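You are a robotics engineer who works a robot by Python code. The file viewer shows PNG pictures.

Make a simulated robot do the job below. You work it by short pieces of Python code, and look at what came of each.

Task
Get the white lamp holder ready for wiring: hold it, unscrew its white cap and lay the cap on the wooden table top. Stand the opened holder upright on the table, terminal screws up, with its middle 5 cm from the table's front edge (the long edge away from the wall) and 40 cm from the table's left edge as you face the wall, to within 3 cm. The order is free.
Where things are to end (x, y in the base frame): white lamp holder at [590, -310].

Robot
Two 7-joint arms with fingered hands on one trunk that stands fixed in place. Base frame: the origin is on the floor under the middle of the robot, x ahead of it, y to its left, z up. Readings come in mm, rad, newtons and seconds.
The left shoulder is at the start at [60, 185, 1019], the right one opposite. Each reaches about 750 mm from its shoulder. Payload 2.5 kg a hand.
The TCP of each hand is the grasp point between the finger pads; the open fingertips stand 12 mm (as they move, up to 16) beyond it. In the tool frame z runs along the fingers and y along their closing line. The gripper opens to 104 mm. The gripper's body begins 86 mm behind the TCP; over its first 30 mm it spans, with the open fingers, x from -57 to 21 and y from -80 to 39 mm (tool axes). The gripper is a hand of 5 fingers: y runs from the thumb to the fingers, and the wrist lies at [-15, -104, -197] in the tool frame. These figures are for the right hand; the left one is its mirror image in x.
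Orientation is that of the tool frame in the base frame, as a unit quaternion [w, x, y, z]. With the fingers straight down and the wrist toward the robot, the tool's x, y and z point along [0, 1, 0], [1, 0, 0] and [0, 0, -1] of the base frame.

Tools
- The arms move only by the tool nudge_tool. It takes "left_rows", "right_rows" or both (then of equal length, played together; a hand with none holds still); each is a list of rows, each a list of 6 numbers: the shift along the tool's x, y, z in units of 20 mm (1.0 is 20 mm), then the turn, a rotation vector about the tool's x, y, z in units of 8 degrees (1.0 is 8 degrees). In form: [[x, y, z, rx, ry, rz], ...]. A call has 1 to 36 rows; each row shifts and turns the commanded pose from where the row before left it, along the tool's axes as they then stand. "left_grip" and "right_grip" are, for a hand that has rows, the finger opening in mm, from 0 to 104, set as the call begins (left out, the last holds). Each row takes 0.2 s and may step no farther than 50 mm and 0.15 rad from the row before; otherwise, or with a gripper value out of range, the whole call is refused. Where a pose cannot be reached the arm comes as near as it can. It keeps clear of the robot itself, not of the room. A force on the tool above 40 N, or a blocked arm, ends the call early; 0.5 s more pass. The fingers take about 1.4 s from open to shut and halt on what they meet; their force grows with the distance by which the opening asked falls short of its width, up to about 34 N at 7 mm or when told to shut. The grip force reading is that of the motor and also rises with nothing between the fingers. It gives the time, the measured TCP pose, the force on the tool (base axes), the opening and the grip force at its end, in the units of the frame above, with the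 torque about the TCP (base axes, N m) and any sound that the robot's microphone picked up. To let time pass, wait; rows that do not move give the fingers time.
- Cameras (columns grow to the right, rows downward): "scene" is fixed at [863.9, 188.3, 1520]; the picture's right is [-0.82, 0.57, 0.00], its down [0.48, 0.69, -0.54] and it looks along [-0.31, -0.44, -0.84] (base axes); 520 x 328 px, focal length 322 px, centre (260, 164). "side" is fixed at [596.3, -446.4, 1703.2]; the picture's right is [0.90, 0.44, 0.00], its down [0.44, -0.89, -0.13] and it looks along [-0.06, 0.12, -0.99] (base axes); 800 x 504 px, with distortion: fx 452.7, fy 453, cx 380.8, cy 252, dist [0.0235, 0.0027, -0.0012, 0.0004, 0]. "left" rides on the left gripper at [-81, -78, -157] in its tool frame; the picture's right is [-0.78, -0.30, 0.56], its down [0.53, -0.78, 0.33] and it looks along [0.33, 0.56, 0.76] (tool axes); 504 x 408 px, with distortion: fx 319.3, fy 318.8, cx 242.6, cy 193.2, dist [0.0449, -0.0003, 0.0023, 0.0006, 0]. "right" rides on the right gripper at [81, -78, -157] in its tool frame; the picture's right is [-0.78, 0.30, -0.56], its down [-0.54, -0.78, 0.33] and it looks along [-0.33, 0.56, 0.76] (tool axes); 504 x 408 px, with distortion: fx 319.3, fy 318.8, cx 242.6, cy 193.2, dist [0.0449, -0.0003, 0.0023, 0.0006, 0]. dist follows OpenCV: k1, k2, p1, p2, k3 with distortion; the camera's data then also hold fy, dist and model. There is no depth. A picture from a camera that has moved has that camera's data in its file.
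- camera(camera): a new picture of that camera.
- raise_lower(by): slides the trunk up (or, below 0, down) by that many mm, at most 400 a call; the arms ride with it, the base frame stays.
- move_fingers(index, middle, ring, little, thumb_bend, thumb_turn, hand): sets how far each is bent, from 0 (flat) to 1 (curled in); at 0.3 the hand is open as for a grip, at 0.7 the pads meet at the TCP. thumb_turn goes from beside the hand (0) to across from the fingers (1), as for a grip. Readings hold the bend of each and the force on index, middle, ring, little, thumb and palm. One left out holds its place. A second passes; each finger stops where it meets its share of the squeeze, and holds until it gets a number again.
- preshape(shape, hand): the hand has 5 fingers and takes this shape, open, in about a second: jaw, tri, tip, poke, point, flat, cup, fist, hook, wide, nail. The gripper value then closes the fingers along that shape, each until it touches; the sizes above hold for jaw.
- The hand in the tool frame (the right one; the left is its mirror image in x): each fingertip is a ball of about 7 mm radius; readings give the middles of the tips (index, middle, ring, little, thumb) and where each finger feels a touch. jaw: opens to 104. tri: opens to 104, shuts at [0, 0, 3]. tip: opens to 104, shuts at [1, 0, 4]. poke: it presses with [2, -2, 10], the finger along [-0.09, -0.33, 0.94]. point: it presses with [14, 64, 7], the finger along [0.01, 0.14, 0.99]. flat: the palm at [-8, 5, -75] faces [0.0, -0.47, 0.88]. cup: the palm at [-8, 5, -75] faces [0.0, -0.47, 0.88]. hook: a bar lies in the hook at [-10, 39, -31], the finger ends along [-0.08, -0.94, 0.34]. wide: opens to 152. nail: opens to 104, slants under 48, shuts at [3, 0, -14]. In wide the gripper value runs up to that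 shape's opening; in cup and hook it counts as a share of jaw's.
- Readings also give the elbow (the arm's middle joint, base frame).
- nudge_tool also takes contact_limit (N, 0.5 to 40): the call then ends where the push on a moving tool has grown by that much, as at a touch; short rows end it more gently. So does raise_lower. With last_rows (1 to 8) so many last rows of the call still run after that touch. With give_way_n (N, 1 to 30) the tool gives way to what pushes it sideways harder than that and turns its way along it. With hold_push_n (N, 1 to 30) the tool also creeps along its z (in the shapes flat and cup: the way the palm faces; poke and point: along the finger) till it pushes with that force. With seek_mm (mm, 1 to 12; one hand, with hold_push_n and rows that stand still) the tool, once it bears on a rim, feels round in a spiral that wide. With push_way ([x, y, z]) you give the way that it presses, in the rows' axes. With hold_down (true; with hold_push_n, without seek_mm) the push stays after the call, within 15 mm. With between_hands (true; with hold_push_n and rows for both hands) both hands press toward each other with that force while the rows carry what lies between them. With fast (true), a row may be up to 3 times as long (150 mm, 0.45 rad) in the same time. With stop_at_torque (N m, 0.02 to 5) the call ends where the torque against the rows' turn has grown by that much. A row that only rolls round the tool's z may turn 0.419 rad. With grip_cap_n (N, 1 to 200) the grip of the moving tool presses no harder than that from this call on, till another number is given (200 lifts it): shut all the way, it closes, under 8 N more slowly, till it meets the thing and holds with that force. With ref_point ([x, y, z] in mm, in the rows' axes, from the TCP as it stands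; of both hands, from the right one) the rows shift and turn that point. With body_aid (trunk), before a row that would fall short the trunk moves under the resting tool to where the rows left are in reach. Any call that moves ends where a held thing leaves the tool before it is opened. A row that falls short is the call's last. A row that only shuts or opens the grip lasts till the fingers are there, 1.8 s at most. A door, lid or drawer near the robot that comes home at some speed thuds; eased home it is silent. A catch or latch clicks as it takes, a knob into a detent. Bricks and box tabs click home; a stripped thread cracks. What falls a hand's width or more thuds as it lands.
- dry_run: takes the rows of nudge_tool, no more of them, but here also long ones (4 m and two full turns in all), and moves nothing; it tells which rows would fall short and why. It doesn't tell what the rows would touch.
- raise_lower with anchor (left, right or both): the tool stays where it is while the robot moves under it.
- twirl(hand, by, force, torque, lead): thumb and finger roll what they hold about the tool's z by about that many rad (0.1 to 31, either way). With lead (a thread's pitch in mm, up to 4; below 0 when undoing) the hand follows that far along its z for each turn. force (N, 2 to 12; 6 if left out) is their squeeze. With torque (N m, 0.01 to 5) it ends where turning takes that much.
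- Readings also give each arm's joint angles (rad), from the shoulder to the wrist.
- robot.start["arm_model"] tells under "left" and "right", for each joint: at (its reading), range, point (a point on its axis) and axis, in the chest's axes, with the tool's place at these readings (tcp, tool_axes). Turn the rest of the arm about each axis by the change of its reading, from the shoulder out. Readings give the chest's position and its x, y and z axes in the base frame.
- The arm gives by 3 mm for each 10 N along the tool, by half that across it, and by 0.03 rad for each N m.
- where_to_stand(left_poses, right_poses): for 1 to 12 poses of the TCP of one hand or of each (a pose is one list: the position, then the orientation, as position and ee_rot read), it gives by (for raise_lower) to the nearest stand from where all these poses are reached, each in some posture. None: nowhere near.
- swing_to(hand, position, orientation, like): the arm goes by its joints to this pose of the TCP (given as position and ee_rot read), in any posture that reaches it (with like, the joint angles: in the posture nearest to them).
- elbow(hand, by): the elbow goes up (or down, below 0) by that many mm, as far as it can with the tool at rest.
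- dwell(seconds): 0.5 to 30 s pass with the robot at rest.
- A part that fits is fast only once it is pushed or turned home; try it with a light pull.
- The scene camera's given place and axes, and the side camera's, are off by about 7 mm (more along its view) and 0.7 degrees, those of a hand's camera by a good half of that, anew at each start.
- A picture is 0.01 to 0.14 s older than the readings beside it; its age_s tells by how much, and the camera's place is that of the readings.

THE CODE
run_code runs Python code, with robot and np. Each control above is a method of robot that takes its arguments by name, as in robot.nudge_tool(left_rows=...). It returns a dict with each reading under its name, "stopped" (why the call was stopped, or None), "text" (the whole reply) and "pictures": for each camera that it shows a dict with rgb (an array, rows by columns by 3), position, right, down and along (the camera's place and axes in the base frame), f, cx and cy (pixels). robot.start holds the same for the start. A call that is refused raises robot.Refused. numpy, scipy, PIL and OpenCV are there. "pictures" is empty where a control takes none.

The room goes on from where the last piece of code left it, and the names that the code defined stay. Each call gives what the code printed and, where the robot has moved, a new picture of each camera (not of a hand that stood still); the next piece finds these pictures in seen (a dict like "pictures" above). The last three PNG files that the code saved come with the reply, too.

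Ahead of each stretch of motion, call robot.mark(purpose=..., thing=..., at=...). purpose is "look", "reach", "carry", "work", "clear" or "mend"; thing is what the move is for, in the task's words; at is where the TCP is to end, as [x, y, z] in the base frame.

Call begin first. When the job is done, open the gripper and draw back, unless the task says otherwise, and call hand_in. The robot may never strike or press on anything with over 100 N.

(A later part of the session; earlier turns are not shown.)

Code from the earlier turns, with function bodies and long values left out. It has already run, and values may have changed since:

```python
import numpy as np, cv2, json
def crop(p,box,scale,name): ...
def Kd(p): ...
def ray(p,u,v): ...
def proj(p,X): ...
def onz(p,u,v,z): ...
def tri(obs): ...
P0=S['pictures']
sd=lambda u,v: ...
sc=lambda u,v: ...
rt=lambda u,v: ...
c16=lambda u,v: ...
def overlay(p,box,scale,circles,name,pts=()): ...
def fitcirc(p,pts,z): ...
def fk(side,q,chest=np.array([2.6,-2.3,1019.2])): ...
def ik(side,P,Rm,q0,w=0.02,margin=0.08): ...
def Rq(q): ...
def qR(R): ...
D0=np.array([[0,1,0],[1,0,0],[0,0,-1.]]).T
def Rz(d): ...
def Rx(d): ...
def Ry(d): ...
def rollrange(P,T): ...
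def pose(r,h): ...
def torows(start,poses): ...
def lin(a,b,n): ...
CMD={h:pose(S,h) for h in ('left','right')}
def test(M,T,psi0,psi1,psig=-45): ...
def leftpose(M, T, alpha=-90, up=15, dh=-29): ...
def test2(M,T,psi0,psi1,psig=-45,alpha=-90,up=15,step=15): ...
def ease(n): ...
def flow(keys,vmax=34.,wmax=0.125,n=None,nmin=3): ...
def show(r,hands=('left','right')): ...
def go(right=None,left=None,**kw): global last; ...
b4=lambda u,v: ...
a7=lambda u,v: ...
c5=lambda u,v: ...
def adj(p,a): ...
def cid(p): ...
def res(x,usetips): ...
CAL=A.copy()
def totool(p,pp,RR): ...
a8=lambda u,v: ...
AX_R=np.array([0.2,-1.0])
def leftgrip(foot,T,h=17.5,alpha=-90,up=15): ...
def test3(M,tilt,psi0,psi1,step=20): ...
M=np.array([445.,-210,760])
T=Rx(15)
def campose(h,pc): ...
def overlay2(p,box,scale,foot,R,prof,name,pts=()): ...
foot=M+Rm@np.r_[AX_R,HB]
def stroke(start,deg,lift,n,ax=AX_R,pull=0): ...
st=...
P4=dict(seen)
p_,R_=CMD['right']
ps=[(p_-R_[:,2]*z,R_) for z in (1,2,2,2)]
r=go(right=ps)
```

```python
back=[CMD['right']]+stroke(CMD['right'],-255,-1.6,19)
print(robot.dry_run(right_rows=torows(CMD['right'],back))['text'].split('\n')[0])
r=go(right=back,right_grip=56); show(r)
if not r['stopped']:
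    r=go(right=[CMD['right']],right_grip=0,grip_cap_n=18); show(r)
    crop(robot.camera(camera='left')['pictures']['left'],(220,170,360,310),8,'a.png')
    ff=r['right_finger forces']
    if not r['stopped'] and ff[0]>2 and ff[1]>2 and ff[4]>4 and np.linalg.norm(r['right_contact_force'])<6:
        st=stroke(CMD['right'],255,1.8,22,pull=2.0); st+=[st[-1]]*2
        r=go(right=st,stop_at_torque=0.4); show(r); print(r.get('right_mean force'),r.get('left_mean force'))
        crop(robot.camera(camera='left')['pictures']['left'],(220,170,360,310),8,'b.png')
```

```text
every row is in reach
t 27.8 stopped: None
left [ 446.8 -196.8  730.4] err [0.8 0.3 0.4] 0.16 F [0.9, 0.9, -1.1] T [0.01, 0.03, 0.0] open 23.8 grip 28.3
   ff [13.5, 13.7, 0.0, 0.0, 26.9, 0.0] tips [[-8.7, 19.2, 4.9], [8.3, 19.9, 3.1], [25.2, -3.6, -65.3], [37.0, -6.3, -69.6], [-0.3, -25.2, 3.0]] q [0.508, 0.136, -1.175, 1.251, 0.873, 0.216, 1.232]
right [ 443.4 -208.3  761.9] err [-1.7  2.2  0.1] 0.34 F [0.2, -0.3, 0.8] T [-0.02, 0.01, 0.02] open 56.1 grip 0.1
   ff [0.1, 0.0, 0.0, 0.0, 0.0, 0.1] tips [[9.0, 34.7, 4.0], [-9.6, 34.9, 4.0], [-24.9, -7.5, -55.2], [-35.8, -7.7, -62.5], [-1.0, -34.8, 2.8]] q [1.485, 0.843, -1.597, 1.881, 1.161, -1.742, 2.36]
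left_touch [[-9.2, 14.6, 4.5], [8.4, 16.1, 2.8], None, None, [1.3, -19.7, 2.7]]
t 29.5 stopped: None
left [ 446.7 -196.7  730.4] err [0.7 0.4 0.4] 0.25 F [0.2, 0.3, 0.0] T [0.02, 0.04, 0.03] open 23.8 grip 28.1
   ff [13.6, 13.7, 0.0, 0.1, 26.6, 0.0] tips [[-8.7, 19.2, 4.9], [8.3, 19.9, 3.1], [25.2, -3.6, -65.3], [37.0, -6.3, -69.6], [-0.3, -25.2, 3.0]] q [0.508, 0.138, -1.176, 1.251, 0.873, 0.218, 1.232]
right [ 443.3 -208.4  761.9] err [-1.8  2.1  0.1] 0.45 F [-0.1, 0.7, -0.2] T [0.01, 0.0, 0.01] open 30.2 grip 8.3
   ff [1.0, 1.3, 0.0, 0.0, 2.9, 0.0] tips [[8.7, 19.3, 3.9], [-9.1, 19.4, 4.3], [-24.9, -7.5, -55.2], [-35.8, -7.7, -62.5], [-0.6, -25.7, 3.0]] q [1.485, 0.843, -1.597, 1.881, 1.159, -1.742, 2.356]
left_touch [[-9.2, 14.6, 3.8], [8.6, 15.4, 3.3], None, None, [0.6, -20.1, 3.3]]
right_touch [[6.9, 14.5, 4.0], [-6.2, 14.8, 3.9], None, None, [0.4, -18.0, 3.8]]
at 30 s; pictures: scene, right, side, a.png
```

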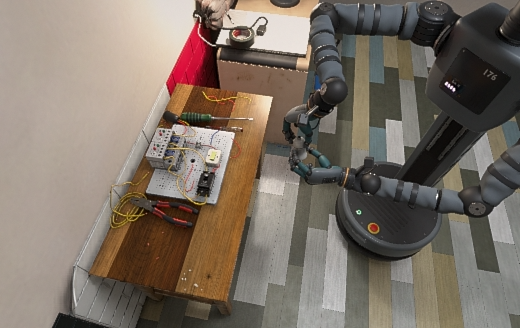

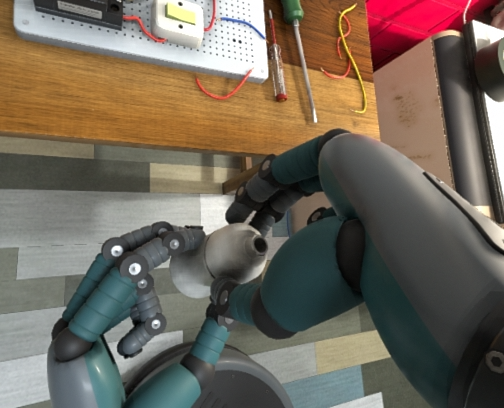

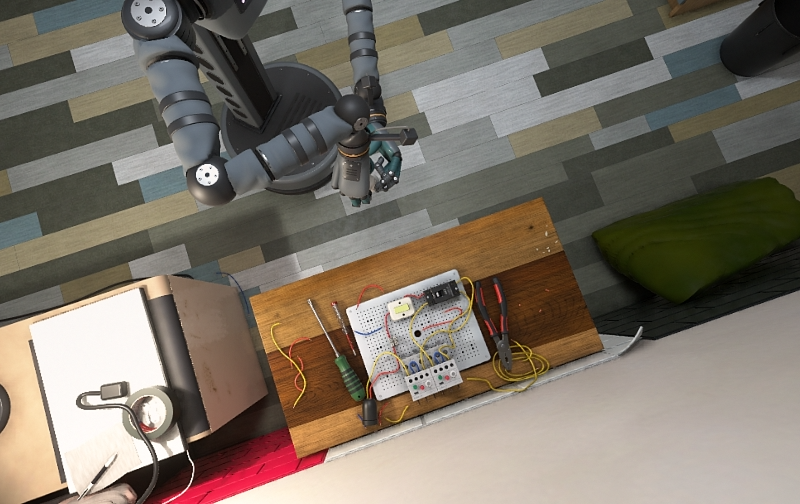

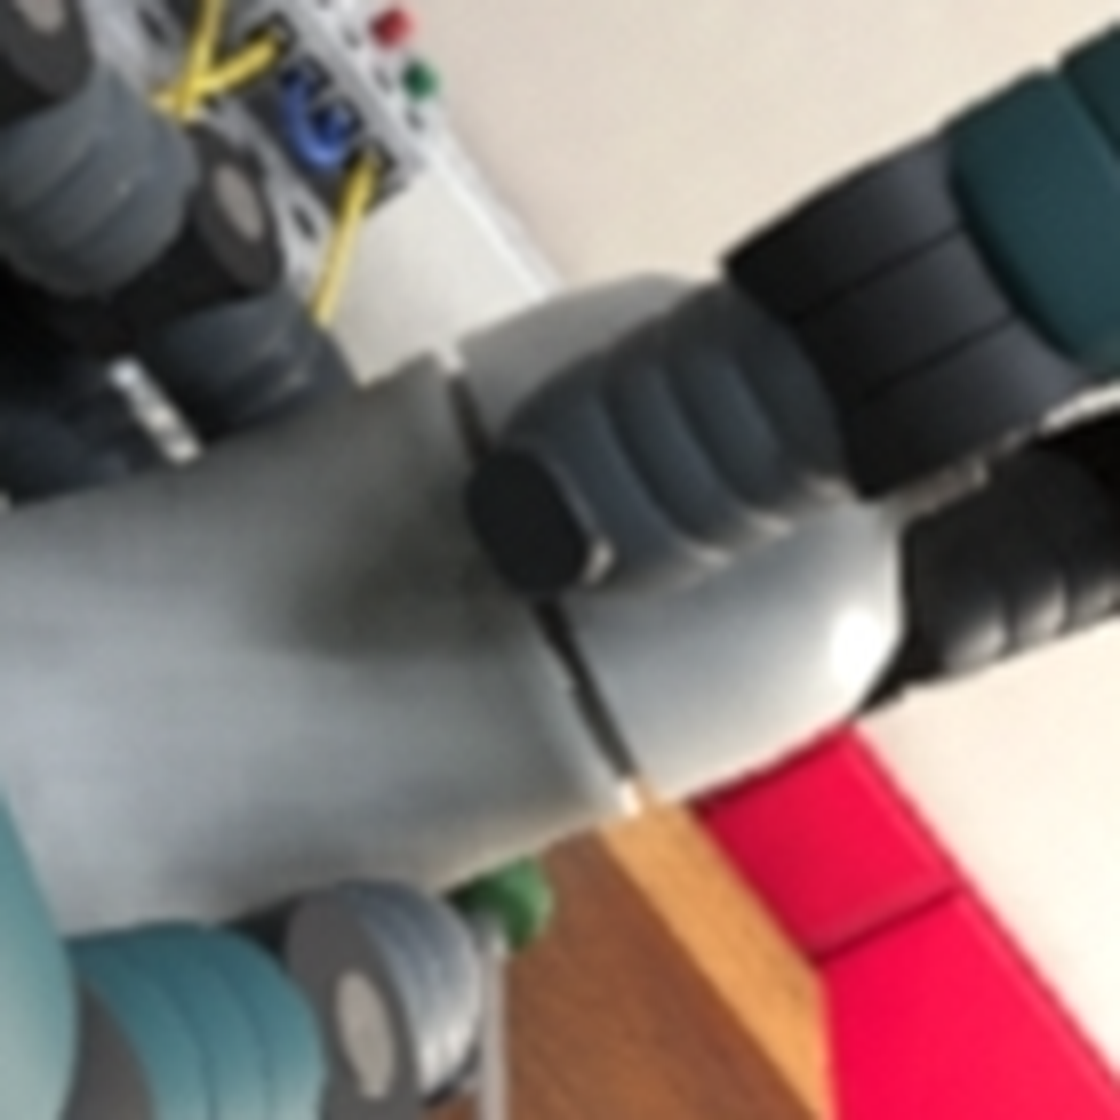

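```python
st=stroke(CMD['right'],255,1.8,22,pull=2.0); st+=[st[-1]]*2
r=go(right=st,stop_at_torque=0.4); show(r); print(r.get('right_mean force'),r.get('left_mean force'))
crop(robot.camera(camera='left')['pictures']['left'],(220,170,360,310),8,'b.png')
```

```text
t 34.7 stopped: None
left [ 446.8 -197.2  730.9] err [ 0.8 -0.1  0.9] 0.25 F [0.1, 0.0, 1.8] T [-0.02, 0.03, -0.01] open 23.5 grip 28.1
   ff [13.8, 13.2, 0.1, 0.0, 27.1, 0.0] tips [[-8.7, 19.2, 4.9], [7.7, 21.3, 4.4], [25.2, -3.6, -65.3], [37.0, -6.3, -69.6], [-0.3, -25.2, 3.0]] q [0.511, 0.136, -1.183, 1.243, 0.876, 0.227, 1.232]
right [ 442.7 -208.1  766. ] err [-1.3  2.2  0.2] 0.36 F [0.9, 0.2, -2.4] T [0.02, -0.04, -0.02] open 25.8 grip 18.0
   ff [8.3, 9.2, 0.0, 0.1, 16.3, 0.0] tips [[9.3, 19.0, 4.1], [-9.4, 19.9, 4.2], [-25.9, -5.3, -65.6], [-36.2, -5.1, -71.8], [0.0, -21.5, 3.5]] q [1.445, 0.555, -1.543, 0.901, 1.96, -2.004, -2.808]
left_touch [[-8.8, 14.7, 4.1], [8.8, 16.0, 2.5], None, None, [-0.6, -20.2, 1.8]]
right_touch [[5.7, 16.3, 3.9], [-6.6, 15.1, 3.9], None, None, [-0.4, -16.8, 3.2]]
[-0.95, 0.3, -2.12] [0.74, -0.41, 1.03]
at 35 s; pictures: scene, right, side, b.png
```

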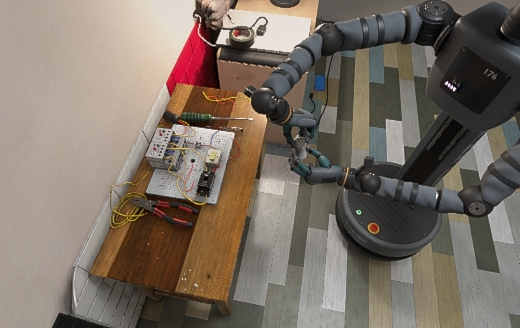

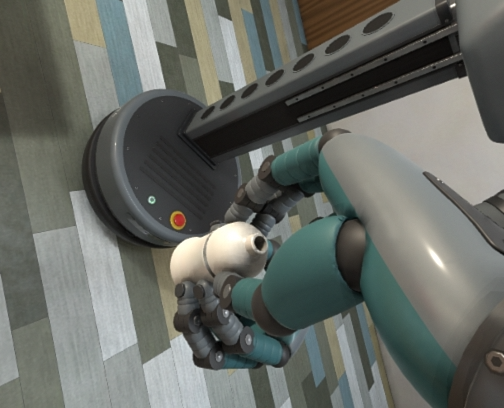

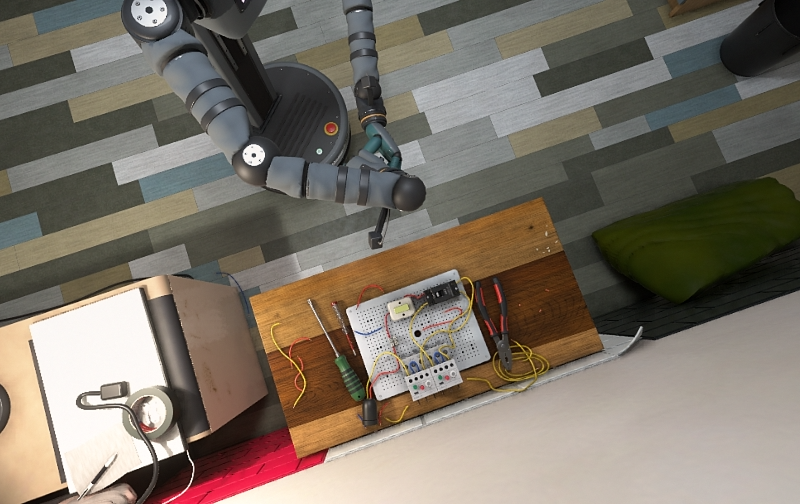

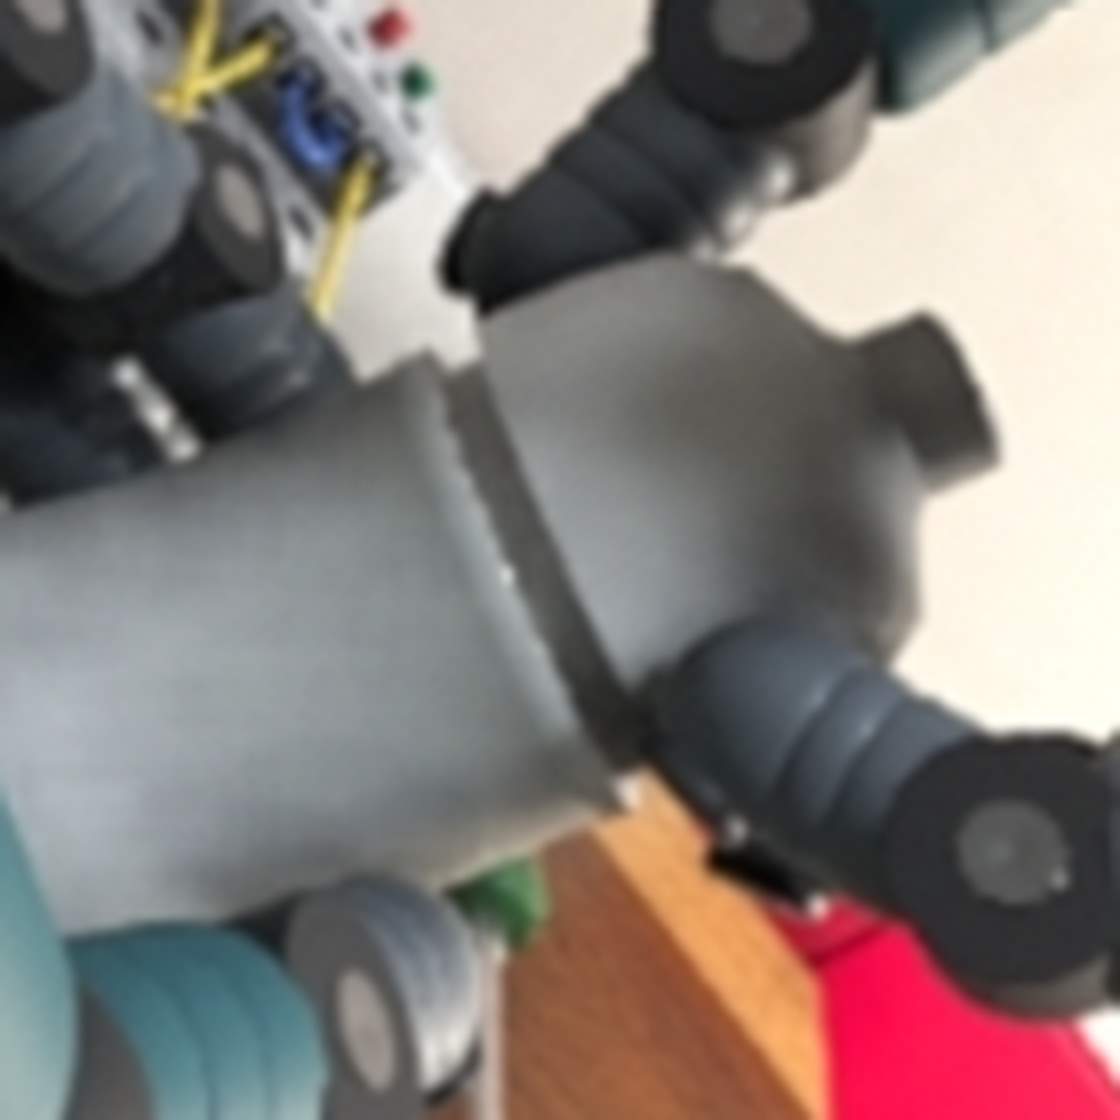

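```python
back=[CMD['right']]+stroke(CMD['right'],-255,-2.0,19)
print(robot.dry_run(right_rows=torows(CMD['right'],back))['text'].split('\n')[0])
r=go(right=back,right_grip=54); show(r,['right'])
if not r['stopped']:
    r=go(right=[CMD['right']],right_grip=0,grip_cap_n=18); show(r,['right'])
    if not r['stopped'] and r['right_opening']>18 and np.linalg.norm(r['right_contact_force'])<6:
        st=[CMD['right']]+stroke(CMD['right'],255,1.8,22,pull=2.0); st+=[st[-1]]*2
        r=go(right=st,stop_at_torque=0.4); show(r); print(r.get('right_mean force'),r.get('left_mean force'))
        crop(robot.camera(camera='left')['pictures']['left'],(220,170,360,310),8,'b.png')
```

```text
every row is in reach
t 40.9 stopped: None
right [ 442.4 -210.5  765. ] err [-2.7  0.5  1.4] 0.23 F [0.3, 0.4, -0.2] T [0.03, -0.01, 0.02] open 53.4 grip 0.0
   ff [0.0, 0.0, 0.0, 0.0, 0.1, 0.0] tips [[8.8, 33.7, 3.9], [-8.1, 34.0, 3.5], [-25.0, -7.7, -54.4], [-35.9, -8.2, -62.2], [-1.3, -34.7, 3.0]] q [1.52, 0.85, -1.644, 1.887, 1.178, -1.71, 2.367]
left_touch [[-8.5, 15.1, 3.9], [7.2, 15.9, 3.1], None, None, [0.2, -19.6, 3.2]]
t 42.8 stopped: None
right [ 442.4 -210.2  764.8] err [-2.7  0.8  1.2] 0.21 F [-0.9, 1.0, 1.0] T [0.02, 0.01, -0.02] open 25.4 grip 18.6
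   ff [8.8, 8.4, 0.0, 0.1, 17.6, 0.0] tips [[9.3, 18.5, 3.5], [-9.2, 18.1, 4.3], [-25.2, -7.8, -60.6], [-35.5, -7.8, -65.9], [-0.1, -22.9, 2.4]] q [1.52, 0.85, -1.646, 1.888, 1.178, -1.709, 2.365]
left_touch [[-9.4, 15.4, 4.0], [9.0, 16.8, 2.3], None, None, [-0.5, -20.3, 2.6]]
right_touch [[7.6, 15.4, 4.0], [-7.8, 13.8, 4.5], None, None, [0.3, -17.7, 3.6]]
t 48.5 stopped: None
left [ 446.8 -196.9  730.4] err [0.8 0.2 0.4] 0.16 F [0.1, -0.3, -0.1] T [-0.01, -0.01, 0.0] open 23.7 grip 28.4
   ff [14.3, 13.5, 0.0, 0.0, 27.6, 0.0] tips [[-9.5, 18.8, 4.4], [8.8, 19.9, 2.2], [25.2, -3.6, -65.3], [37.0, -6.3, -69.6], [-1.8, -25.9, 3.1]] q [0.513, 0.134, -1.19, 1.236, 0.873, 0.234, 1.239]
right [ 441.4 -209.8  768.8] err [-2.6  1.   1.2] 0.19 F [-0.8, -0.4, 0.6] T [0.01, -0.02, -0.02] open 24.7 grip 18.1
   ff [8.9, 8.7, 0.0, 0.1, 17.2, 0.0] tips [[8.4, 19.7, 4.2], [-9.2, 18.1, 4.3], [-25.2, -3.9, -65.8], [-37.1, -6.5, -70.5], [-0.4, -21.5, 3.3]] q [1.443, 0.564, -1.532, 0.909, 1.955, -2.004, -2.8]
left_touch [[-9.7, 15.1, 4.1], [9.5, 16.5, 3.3], None, None, [-1.4, -20.2, 2.9]]
right_touch [[7.9, 14.6, 4.9], [-6.7, 14.0, 4.1], None, None, [0.1, -19.1, 2.9]]
[-0.06, 0.38, -0.04] [-0.14, -0.12, -0.15]
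at 49 s; pictures: scene, side, b.png
```

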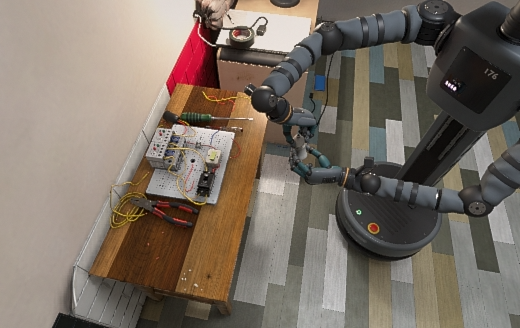

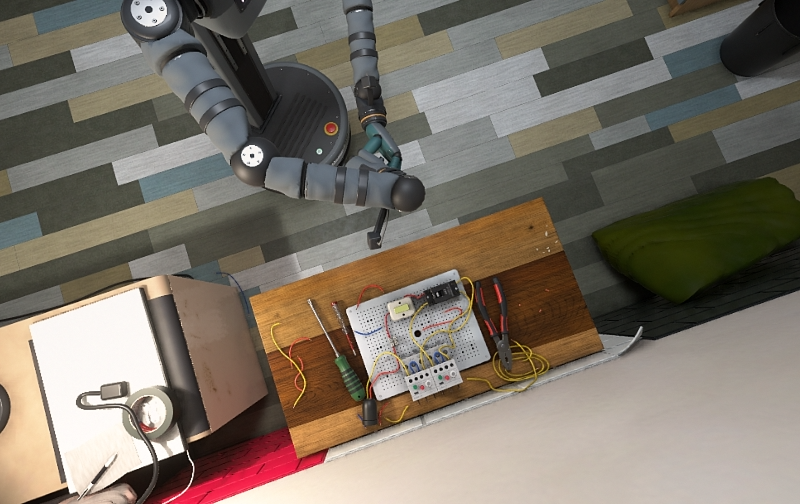

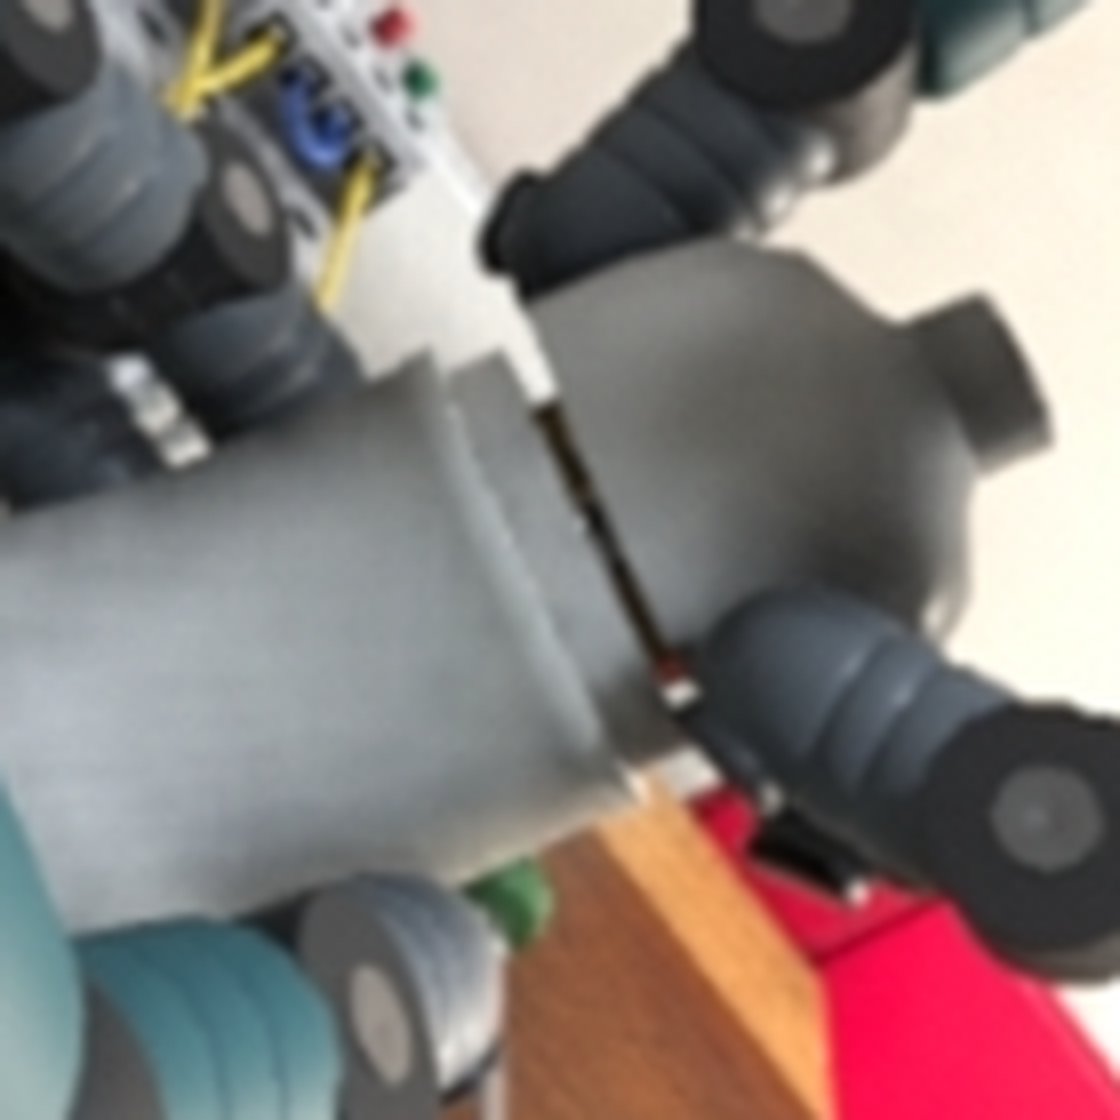

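```python
ZT=562.0
FL=np.array([839.3,5.8]); FR=np.array([278.3,-558.1]); e1=(FR-FL)/np.linalg.norm(FR-FL); e2=np.array([-e1[1],e1[0]])
print(e1,e2,'target by edges',FL+400*e1+50*e2)
def tab(X): d=np.array(X[:2])-FL; return np.array([d@e1,d@e2]).round(0)
sa=adj(P0['side'],CAL[1])
for nm,q in dict(loop1=(381,385),loop2=(397,330),loop3=(420,317),loop4=(445,320),loop5=(462,337),boardR=(347,388),boardL=(678,267),tester=(311,366),drv=(236,358)).items():
    X=onz(sa,*sd(*q)[1:],ZT+5); print(nm,X,tab(X))
capxy=FL+478*e1+48*e2; print('cap',capxy,tab([590,-310]))
overlay(sa,(230,200,560,400),3,[(np.r_[capxy,ZT],18,'cyan'),(np.r_[capxy,ZT],45,'blue'),([590,-310,ZT],21.5,'lime')],'a.png')
p_,R_=CMD['right']
Rc=Rz(10)@D0
capG=(np.r_[capxy,ZT+12]-Rc@np.r_[AX_R,0],Rc)
keys=[CMD['right'],(p_-R_[:,2]*28,R_),(np.array([462.,-262,800]),Rx(10)@Rz(140)@D0),(np.array([515.,-345,705]),Rx(2)@Rz(55)@D0),(capG[0]+[0,0,45],Rz(14)@D0),(capG[0]+[0,0,10],Rc)]
path=flow(keys,vmax=30,wmax=0.14); print(len(path))
print(robot.dry_run(right_rows=torows(CMD['right'],path+[capG]))['text'])
for q in path: print(q[0].round(0),end=' ')
```

```text
[-0.705 -0.709] [ 0.709 -0.705] target by edges [ 592.634 -313.035]
loop1 [ 535.057 -462.301  567.   ] [546. 114.]
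loop2 [ 526.686 -415.305  567.   ] [519.  75.]
loop3 [ 539.237 -397.008  567.   ] [497.  71.]
loop4 [ 559.266 -390.021  567.   ] [478.  81.]
loop5 [ 578.383 -396.555  567.   ] [469.  99.]
boardR [ 510.621 -477.018  567.   ] [574. 108.]
boardL [ 716.586 -263.232  567.   ] [277. 103.]
tester [ 475.307 -473.929  567.   ] [597.  80.]
drv [ 415.805 -495.587  567.   ] [654.  53.]
cap [ 536.204 -366.921] [400.  46.]
32
every row is in reach
right fingertips at the last pose, as now bent (base frame): [[553.0, -355.0, 571.0], [555.0, -372.0, 571.0], [536.0, -391.0, 641.0], [536.0, -404.0, 645.0], [514.0, -370.0, 572.0]]
[ 444. -212.  776.] [ 444. -215.  787.] [ 444. -218.  794.] [ 444. -222.  796.] [ 445. -226.  797.] [ 447. -232.  798.] [ 449. -238.  799.] [ 453. -244.  799.] [ 457. -252.  800.] [ 460. -259.  800.] [ 464. -267.  800.] [ 468. -275.  797.] [ 473. -283.  792.] [ 478. -292.  786.] [ 483. -300.  777.] [ 489. -309.  767.] [ 494. -317.  756.] [ 499. -325.  744.] [ 505. -332.  731.] [ 509. -338.  719.] [ 514. -344.  708.] [ 518. -349.  696.] [ 523. -354.  685.] [ 528. -358.  672.] [ 532. -362.  660.] [ 535. -365.  647.] [ 536. -366.  635.] [ 537. -367.  624.] [ 537. -367.  612.] [ 537. -367.  601.] [ 537. -367.  591.] [ 537. -367.  584.]
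at 49 s; pictures: scene, side, a.png
```

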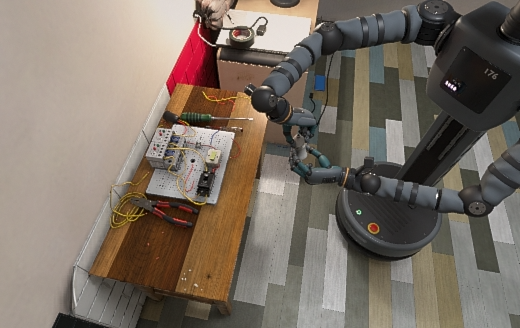

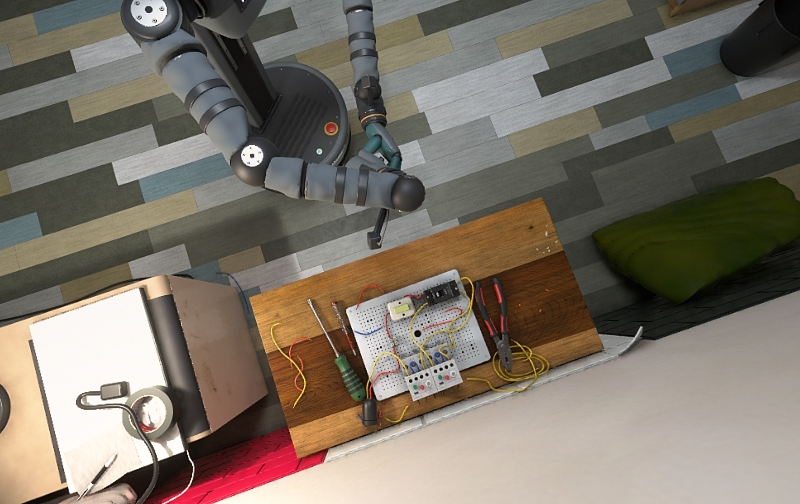

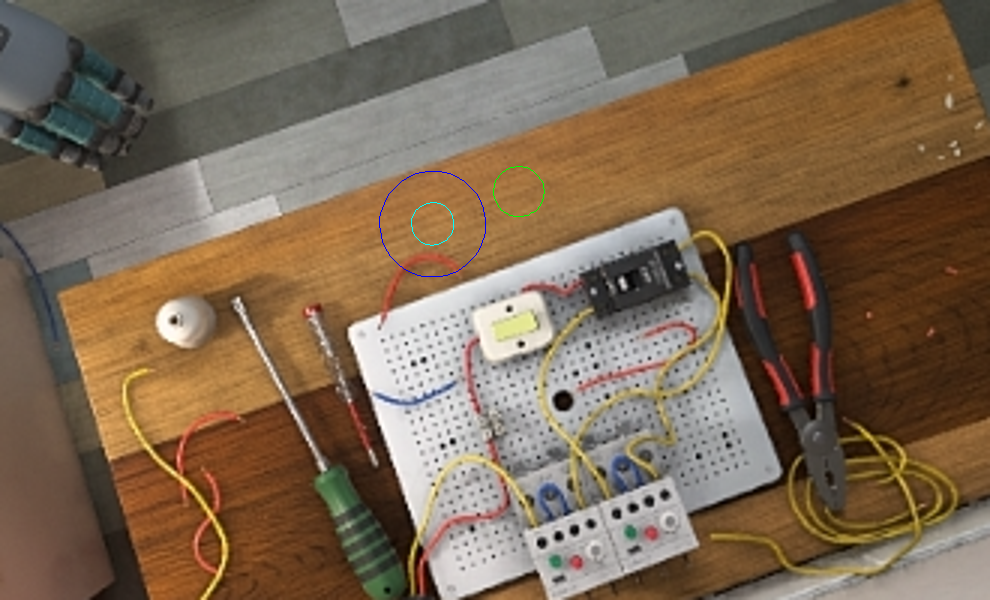

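```python
capxy=FL+565*e1+46*e2
Rc=Rz(15)@D0
capG=(np.r_[capxy,ZT+12]-Rc@np.r_[AX_R,0],Rc)
p_,R_=CMD['right']; R_off=CMD['right']
keys=[CMD['right'],(p_-R_[:,2]*30,R_),(np.array([449.,-275,800]),Rx(10)@Rz(140)@D0),(np.array([465.,-390,705]),Rx(2)@Rz(58)@D0),(capG[0]+[0,0,45],Rz(19)@D0),(capG[0]+[0,0,8],Rc)]
path=flow(keys,vmax=30,wmax=0.14)
d=robot.dry_run(right_rows=torows(CMD['right'],path+[capG]))['text']; print(len(path),d)
if d.startswith('every'):
    robot.mark(purpose='carry',thing='white cap',at=[float(v) for v in capG[0]])
    r=go(right=path); show(r)
    if not r['stopped']:
        p_=CMD['right'][0]
        r=go(right=[(p_-[0,0,z],Rc) for z in (2.5,4.5,6,7.5,9,10.5,12,13.5,15)],contact_limit=2.0); show(r,['right']); print(r['text'][-300:])
crop(robot.camera(camera='left')['pictures']['left'],(190,170,350,330),7,'b.png')
```

```text
31 every row is in reach
right fingertips at the last pose, as now bent (base frame): [[490.0, -414.0, 571.0], [493.0, -431.0, 571.0], [476.0, -452.0, 641.0], [477.0, -464.0, 645.0], [452.0, -432.0, 572.0]]
t 55.7 stopped: None
left [ 446.7 -196.9  730.4] err [0.7 0.2 0.4] 0.16 F [-0.6, -0.4, 0.2] T [0.03, 0.03, 0.0] open 23.2 grip 28.3
   ff [13.3, 13.7, 0.0, 0.0, 26.6, 0.0] tips [[-9.5, 18.8, 4.4], [8.4, 20.3, 4.0], [25.2, -3.6, -65.3], [37.0, -6.3, -69.6], [-1.3, -25.1, 3.7]] q [0.513, 0.136, -1.189, 1.234, 0.855, 0.236, 1.257]
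right [ 474.5 -425.9  583.7] err [0.1 1.2 1.7] 0.38 F [0.2, -0.5, -0.2] T [-0.01, -0.02, -0.02] open 25.1 grip 17.8
   ff [10.0, 7.2, 0.0, 0.0, 17.4, 0.1] tips [[8.4, 19.7, 4.2], [-10.2, 16.7, 3.5], [-25.2, -3.9, -65.8], [-37.1, -6.5, -70.5], [-0.1, -23.1, 3.2]] q [0.997, 1.084, -1.696, 0.962, 2.443, -0.382, -1.03]
left_touch [[-10.1, 13.8, 4.0], [9.0, 15.2, 3.4], None, None, [0.6, -20.2, 2.6]]
right_touch [[7.4, 15.0, 4.3], [-6.7, 13.6, 4.0], None, None, [0.4, -18.1, 3.4]]
t 58.0 stopped: stopped in row 9 (right hand): the force on the tool changed by as much as was asked; the commanded pose now lies on the row's line, as far along as the tool got
right [ 473.  -427.7  571.9] err [0. 0. 0.] 0.0 F [0.4, 1.0, 1.2] T [0.01, 0.03, 0.0] open 23.8 grip 17.9
   ff [9.2, 7.2, 0.0, 0.1, 17.6, 0.1] tips [[7.2, 17.8, 3.8], [-10.2, 16.7, 3.5], [-25.2, -3.9, -65.8], [-37.1, -6.5, -70.5], [-1.4, -23.2, 3.1]] q [0.939, 1.049, -1.641, 0.899, 2.477, -0.398, -1.089]
left_touch [[-9.2, 14.9, 3.9], [8.9, 15.9, 3.2], None, None, [-0.2, -19.9, 2.9]]
right_touch [[8.0, 14.0, 3.5], [-6.8, 13.3, 3.7], None, None, [0.5, -19.1, 3.8]]
wn, up): [-575.0, 275.0]
chest position: [4.0, -4.2, 1020.1]
chest axes: [[1.0, 0.0, -0.0032], [0.0, 1.0, 0.0021], [0.0032, -0.0021, 1.0]]
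stopped in row 9 (right hand): the force on the tool changed by as much as was asked; the commanded pose now lies on the row's line, as far along as the tool got
at 58 s; pictures: scene, right, side, b.png
```

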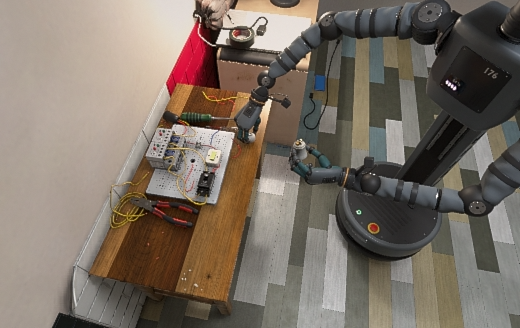

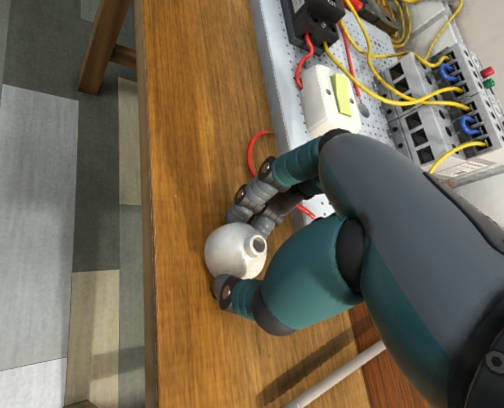

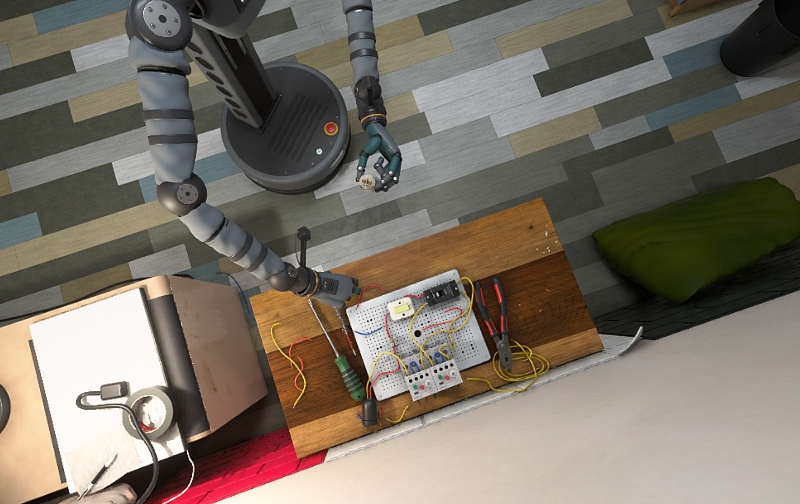

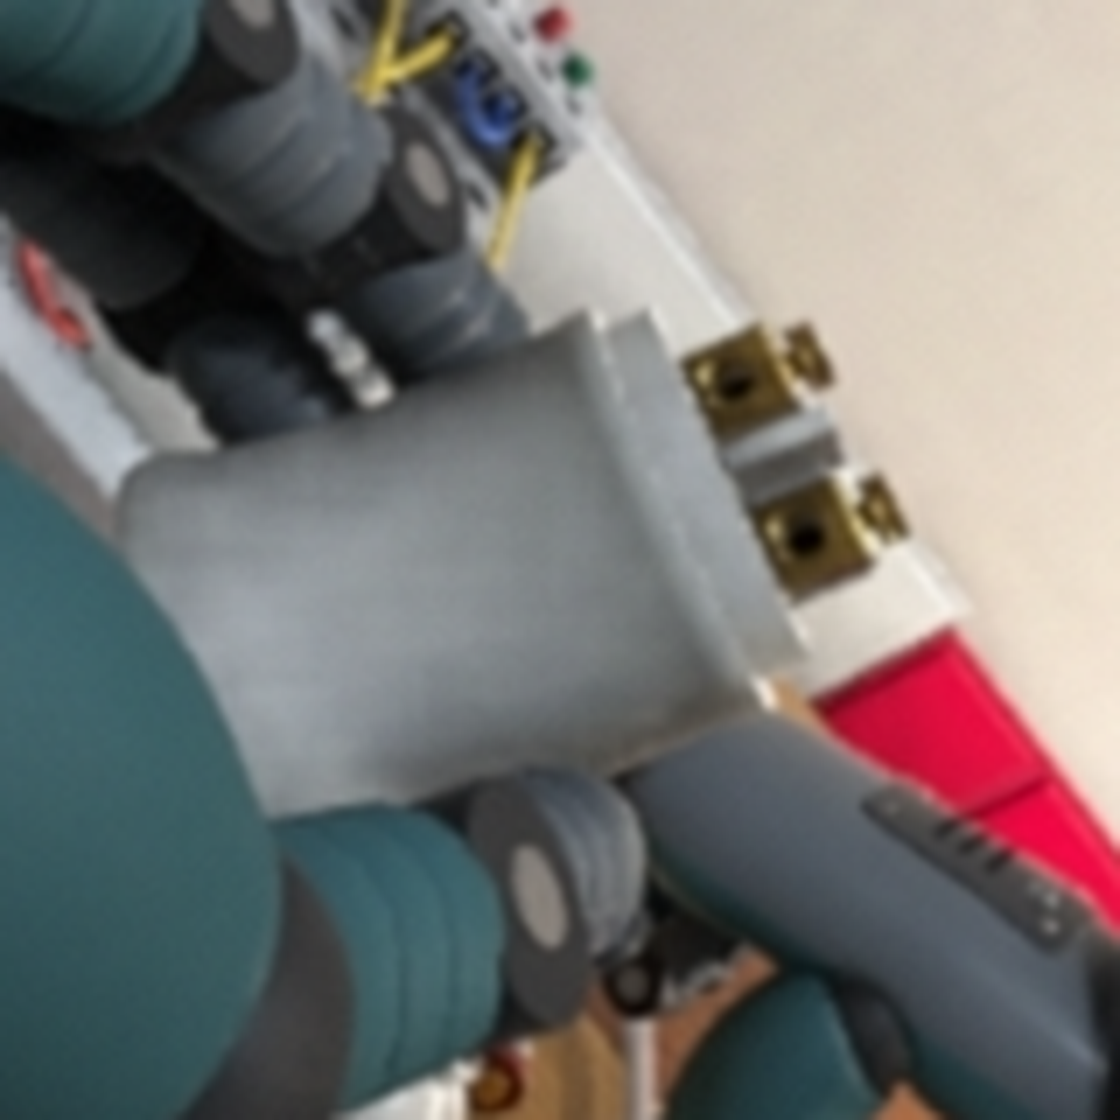

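```python
CMD['right']=(np.array([capG[0][0],capG[0][1],571.5]),Rc)
ax=T[:,2]
Rb=T@Rz(-78)@D0
Bg=(foot+ax*36-Rb@np.r_[AX_R,0],Rb)
c=(CMD['right'][0]+[0,0,0.8],Rc)
keys=[c,(c[0]+[0,0,42],Rz(13)@D0),(np.array([464.,-362,735]),Rx(6)@Rz(-28)@D0),(np.array([449.,-262,803]),Rx(13)@Rz(-66)@D0),(Bg[0]+ax*42,Rx(15)@Rz(-77)@D0),(Bg[0]+ax*14,Rb),Bg]
pathB=flow(keys,vmax=28,wmax=0.12); print(len(pathB))
tipsO=np.array([[9,35,4],[-9,35,4],[0,-35,3]])
for p_,R_ in pathB:
    X=(tipsO@R_.T+p_-foot)@T
    print(p_.round(0),[(int(np.hypot(*x[:2])),int(x[2])) for x in X])
Rt=Rz(-32)@D0
TG=(np.array([591,-311,561+36.])-Rt@np.r_[AX_R,0],Rt)
keysC=[Bg,(Bg[0]+ax*48,Rb),(np.array([520.,-275,745]),Rx(6)@Rz(-52)@D0),(TG[0]+[-2,1,50],Rz(-34)@D0),(TG[0]+[0,0,8],Rt)]
pathC=flow(keysC,vmax=28); print(len(pathC))
print(robot.dry_run(right_rows=torows(CMD['right'],[c]+pathB))['text'])
print(robot.dry_run(right_rows=torows(CMD['right'],[c]+pathB[1::2]+[Bg]+pathC[1::2]+[TG]))['text'])
```

```text
20
[ 474. -427.  581.] [(248, -76), (266, -72), (266, -68)]
[ 474. -427.  593.] [(246, -64), (263, -60), (262, -56)]
[ 474. -427.  609.] [(242, -49), (260, -44), (258, -41)]
[ 474. -426.  626.] [(239, -32), (257, -27), (251, -26)]
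[ 474. -422.  645.] [(234, -14), (251, -9), (238, -9)]
[ 472. -414.  666.] [(224, 4), (241, 8), (221, 7)]
[ 470. -401.  687.] [(211, 22), (227, 26), (200, 23)]
[ 468. -386.  707.] [(195, 39), (210, 42), (175, 38)]
[ 465. -369.  727.] [(179, 54), (192, 57), (150, 52)]
[ 463. -353.  745.] [(163, 68), (174, 70), (125, 65)]
[ 460. -335.  764.] [(144, 82), (154, 84), (99, 79)]
[ 456. -316.  781.] [(124, 94), (132, 95), (73, 91)]
[ 453. -295.  795.] [(104, 101), (110, 102), (47, 99)]
[ 450. -274.  802.] [(84, 103), (88, 103), (24, 101)]
[ 448. -252.  802.] [(64, 97), (67, 97), (10, 96)]
[ 446. -227.  795.] [(43, 82), (44, 82), (26, 83)]
[ 445. -215.  784.] [(36, 69), (36, 69), (34, 70)]
[ 445. -212.  767.] [(36, 52), (36, 52), (34, 53)]
[ 445. -209.  755.] [(37, 39), (37, 39), (34, 40)]
[ 445. -207.  748.] [(37, 32), (37, 32), (34, 33)]
14
every row is in reach
right fingertips at the last pose, as now bent (base frame): [[455.0, -220.0, 739.0], [437.0, -223.0, 738.0], [418.0, -224.0, 810.0], [406.0, -225.0, 814.0], [437.0, -183.0, 749.0]]
every row is in reach
right fingertips at the last pose, as now bent (base frame): [[610.0, -314.0, 593.0], [600.0, -328.0, 593.0], [574.0, -330.0, 663.0], [566.0, -339.0, 667.0], [570.0, -300.0, 594.0]]
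at 58 s; pictures: scene, side
```

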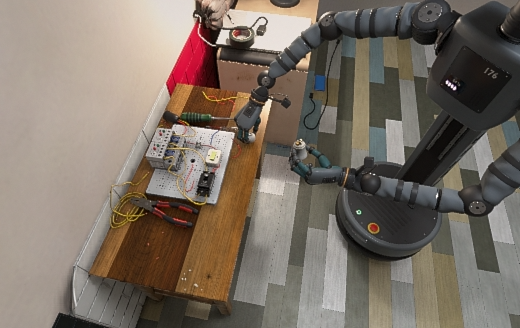

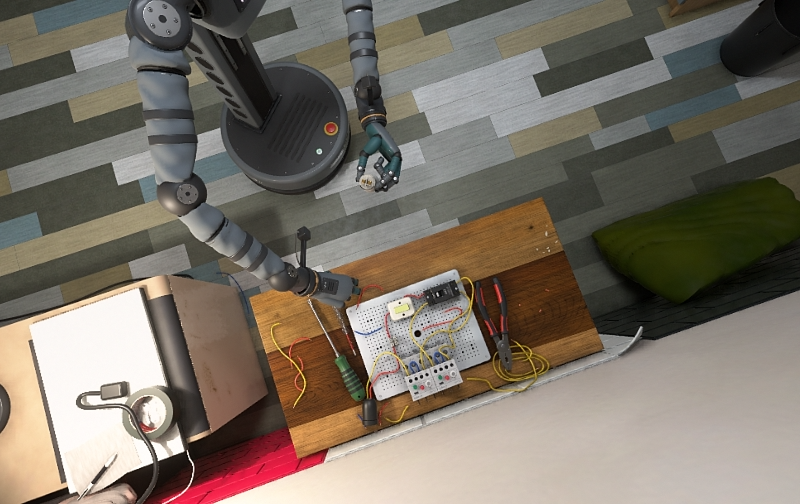

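```python
robot.mark(purpose='clear',thing='white cap',at=[float(v) for v in c[0]+[0,0,42]])
r=go(right=[c,c],right_grip=50); show(r,['right'])
if not r['stopped'] and r['right_opening']>42:
    robot.mark(purpose='reach',thing='white lamp holder',at=[float(v) for v in Bg[0]])
    r=go(right=pathB,right_grip=54); show(r)
    if not r['stopped'] and np.linalg.norm(r['right_contact_force'])<3 and max(r['right_finger forces'])<0.6:
        r=go(right=[Bg],right_grip=0,grip_cap_n=16); show(r)
crop(robot.camera(camera='left')['pictures']['left'],(190,170,350,330),7,'b.png')
```

```text
t 59.9 stopped: None
right [ 473.  -427.4  572.3] err [-1.4 -0.3  0. ] 0.38 F [-0.1, -0.4, -0.5] T [0.04, -0.01, -0.01] open 50.0 grip 0.1
   ff [0.0, 0.0, 0.1, 0.0, 0.0, 0.0] tips [[8.9, 31.8, 3.7], [-9.3, 32.7, 4.5], [-25.9, -7.3, -55.1], [-36.4, -8.3, -61.7], [0.4, -32.9, 2.5]] q [0.941, 1.052, -1.642, 0.906, 2.473, -0.393, -1.086]
left_touch [[-9.7, 14.5, 4.0], [8.7, 15.9, 2.8], None, None, [0.8, -19.6, 2.5]]
t 64.4 stopped: None
left [ 446.7 -196.8  730.3] err [0.7 0.3 0.3] 0.16 F [0.3, -0.5, -0.1] T [0.01, 0.02, 0.0] open 23.8 grip 27.6
   ff [14.4, 13.8, 0.0, 0.0, 27.5, 0.0] tips [[-9.5, 18.8, 4.4], [10.7, 20.4, 3.7], [25.2, -3.6, -65.3], [37.0, -6.3, -69.6], [-0.4, -25.2, 3.2]] q [0.51, 0.134, -1.183, 1.236, 0.857, 0.23, 1.251]
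right [ 442.8 -205.6  748.4] err [-2.2  1.1  0.8] 0.41 F [-0.2, -0.5, -0.4] T [0.01, 0.0, 0.0] open 53.7 grip 0.1
   ff [0.1, 0.0, 0.0, 0.0, 0.0, 0.1] tips [[8.6, 33.6, 3.9], [-7.8, 34.5, 4.0], [-25.9, -7.3, -55.1], [-36.4, -8.3, -61.7], [0.3, -35.2, 2.9]] q [1.684, 0.789, -1.916, 1.854, 1.278, -1.557, 2.468]
left_touch [[-9.4, 15.3, 4.1], [10.4, 15.8, 2.7], None, None, [0.3, -19.4, 3.1]]
t 67.1 stopped: None
left [ 446.8 -197.   730. ] err [ 0.8  0.1 -0. ] 0.16 F [1.1, -0.9, -1.1] T [0.02, 0.03, -0.04] open 23.5 grip 28.3
   ff [13.6, 13.0, 0.0, 0.0, 26.2, 0.0] tips [[-7.7, 18.9, 3.9], [10.7, 20.4, 3.7], [25.2, -3.6, -65.3], [37.0, -6.3, -69.6], [1.4, -25.2, 3.3]] q [0.51, 0.133, -1.183, 1.234, 0.857, 0.229, 1.251]
right [ 443.1 -205.6  748.2] err [-1.9  1.1  0.6] 0.41 F [-0.4, 0.9, 1.2] T [-0.04, -0.03, -0.04] open 25.5 grip 16.1
   ff [7.5, 7.2, 0.1, 0.1, 15.6, 0.0] tips [[8.1, 20.4, 3.5], [-8.2, 19.0, 3.8], [-25.5, -6.2, -65.7], [-36.0, -7.8, -69.8], [-0.2, -23.1, 3.0]] q [1.682, 0.789, -1.916, 1.852, 1.276, -1.555, 2.466]
left_touch [[-7.6, 14.6, 4.0], [10.7, 16.5, 3.6], None, None, [1.6, -20.7, 2.8]]
right_touch [[7.9, 14.7, 3.8], [-6.8, 15.0, 4.0], None, None, [0.4, -18.8, 2.8]]
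at 67 s; pictures: scene, right, side, b.png
```

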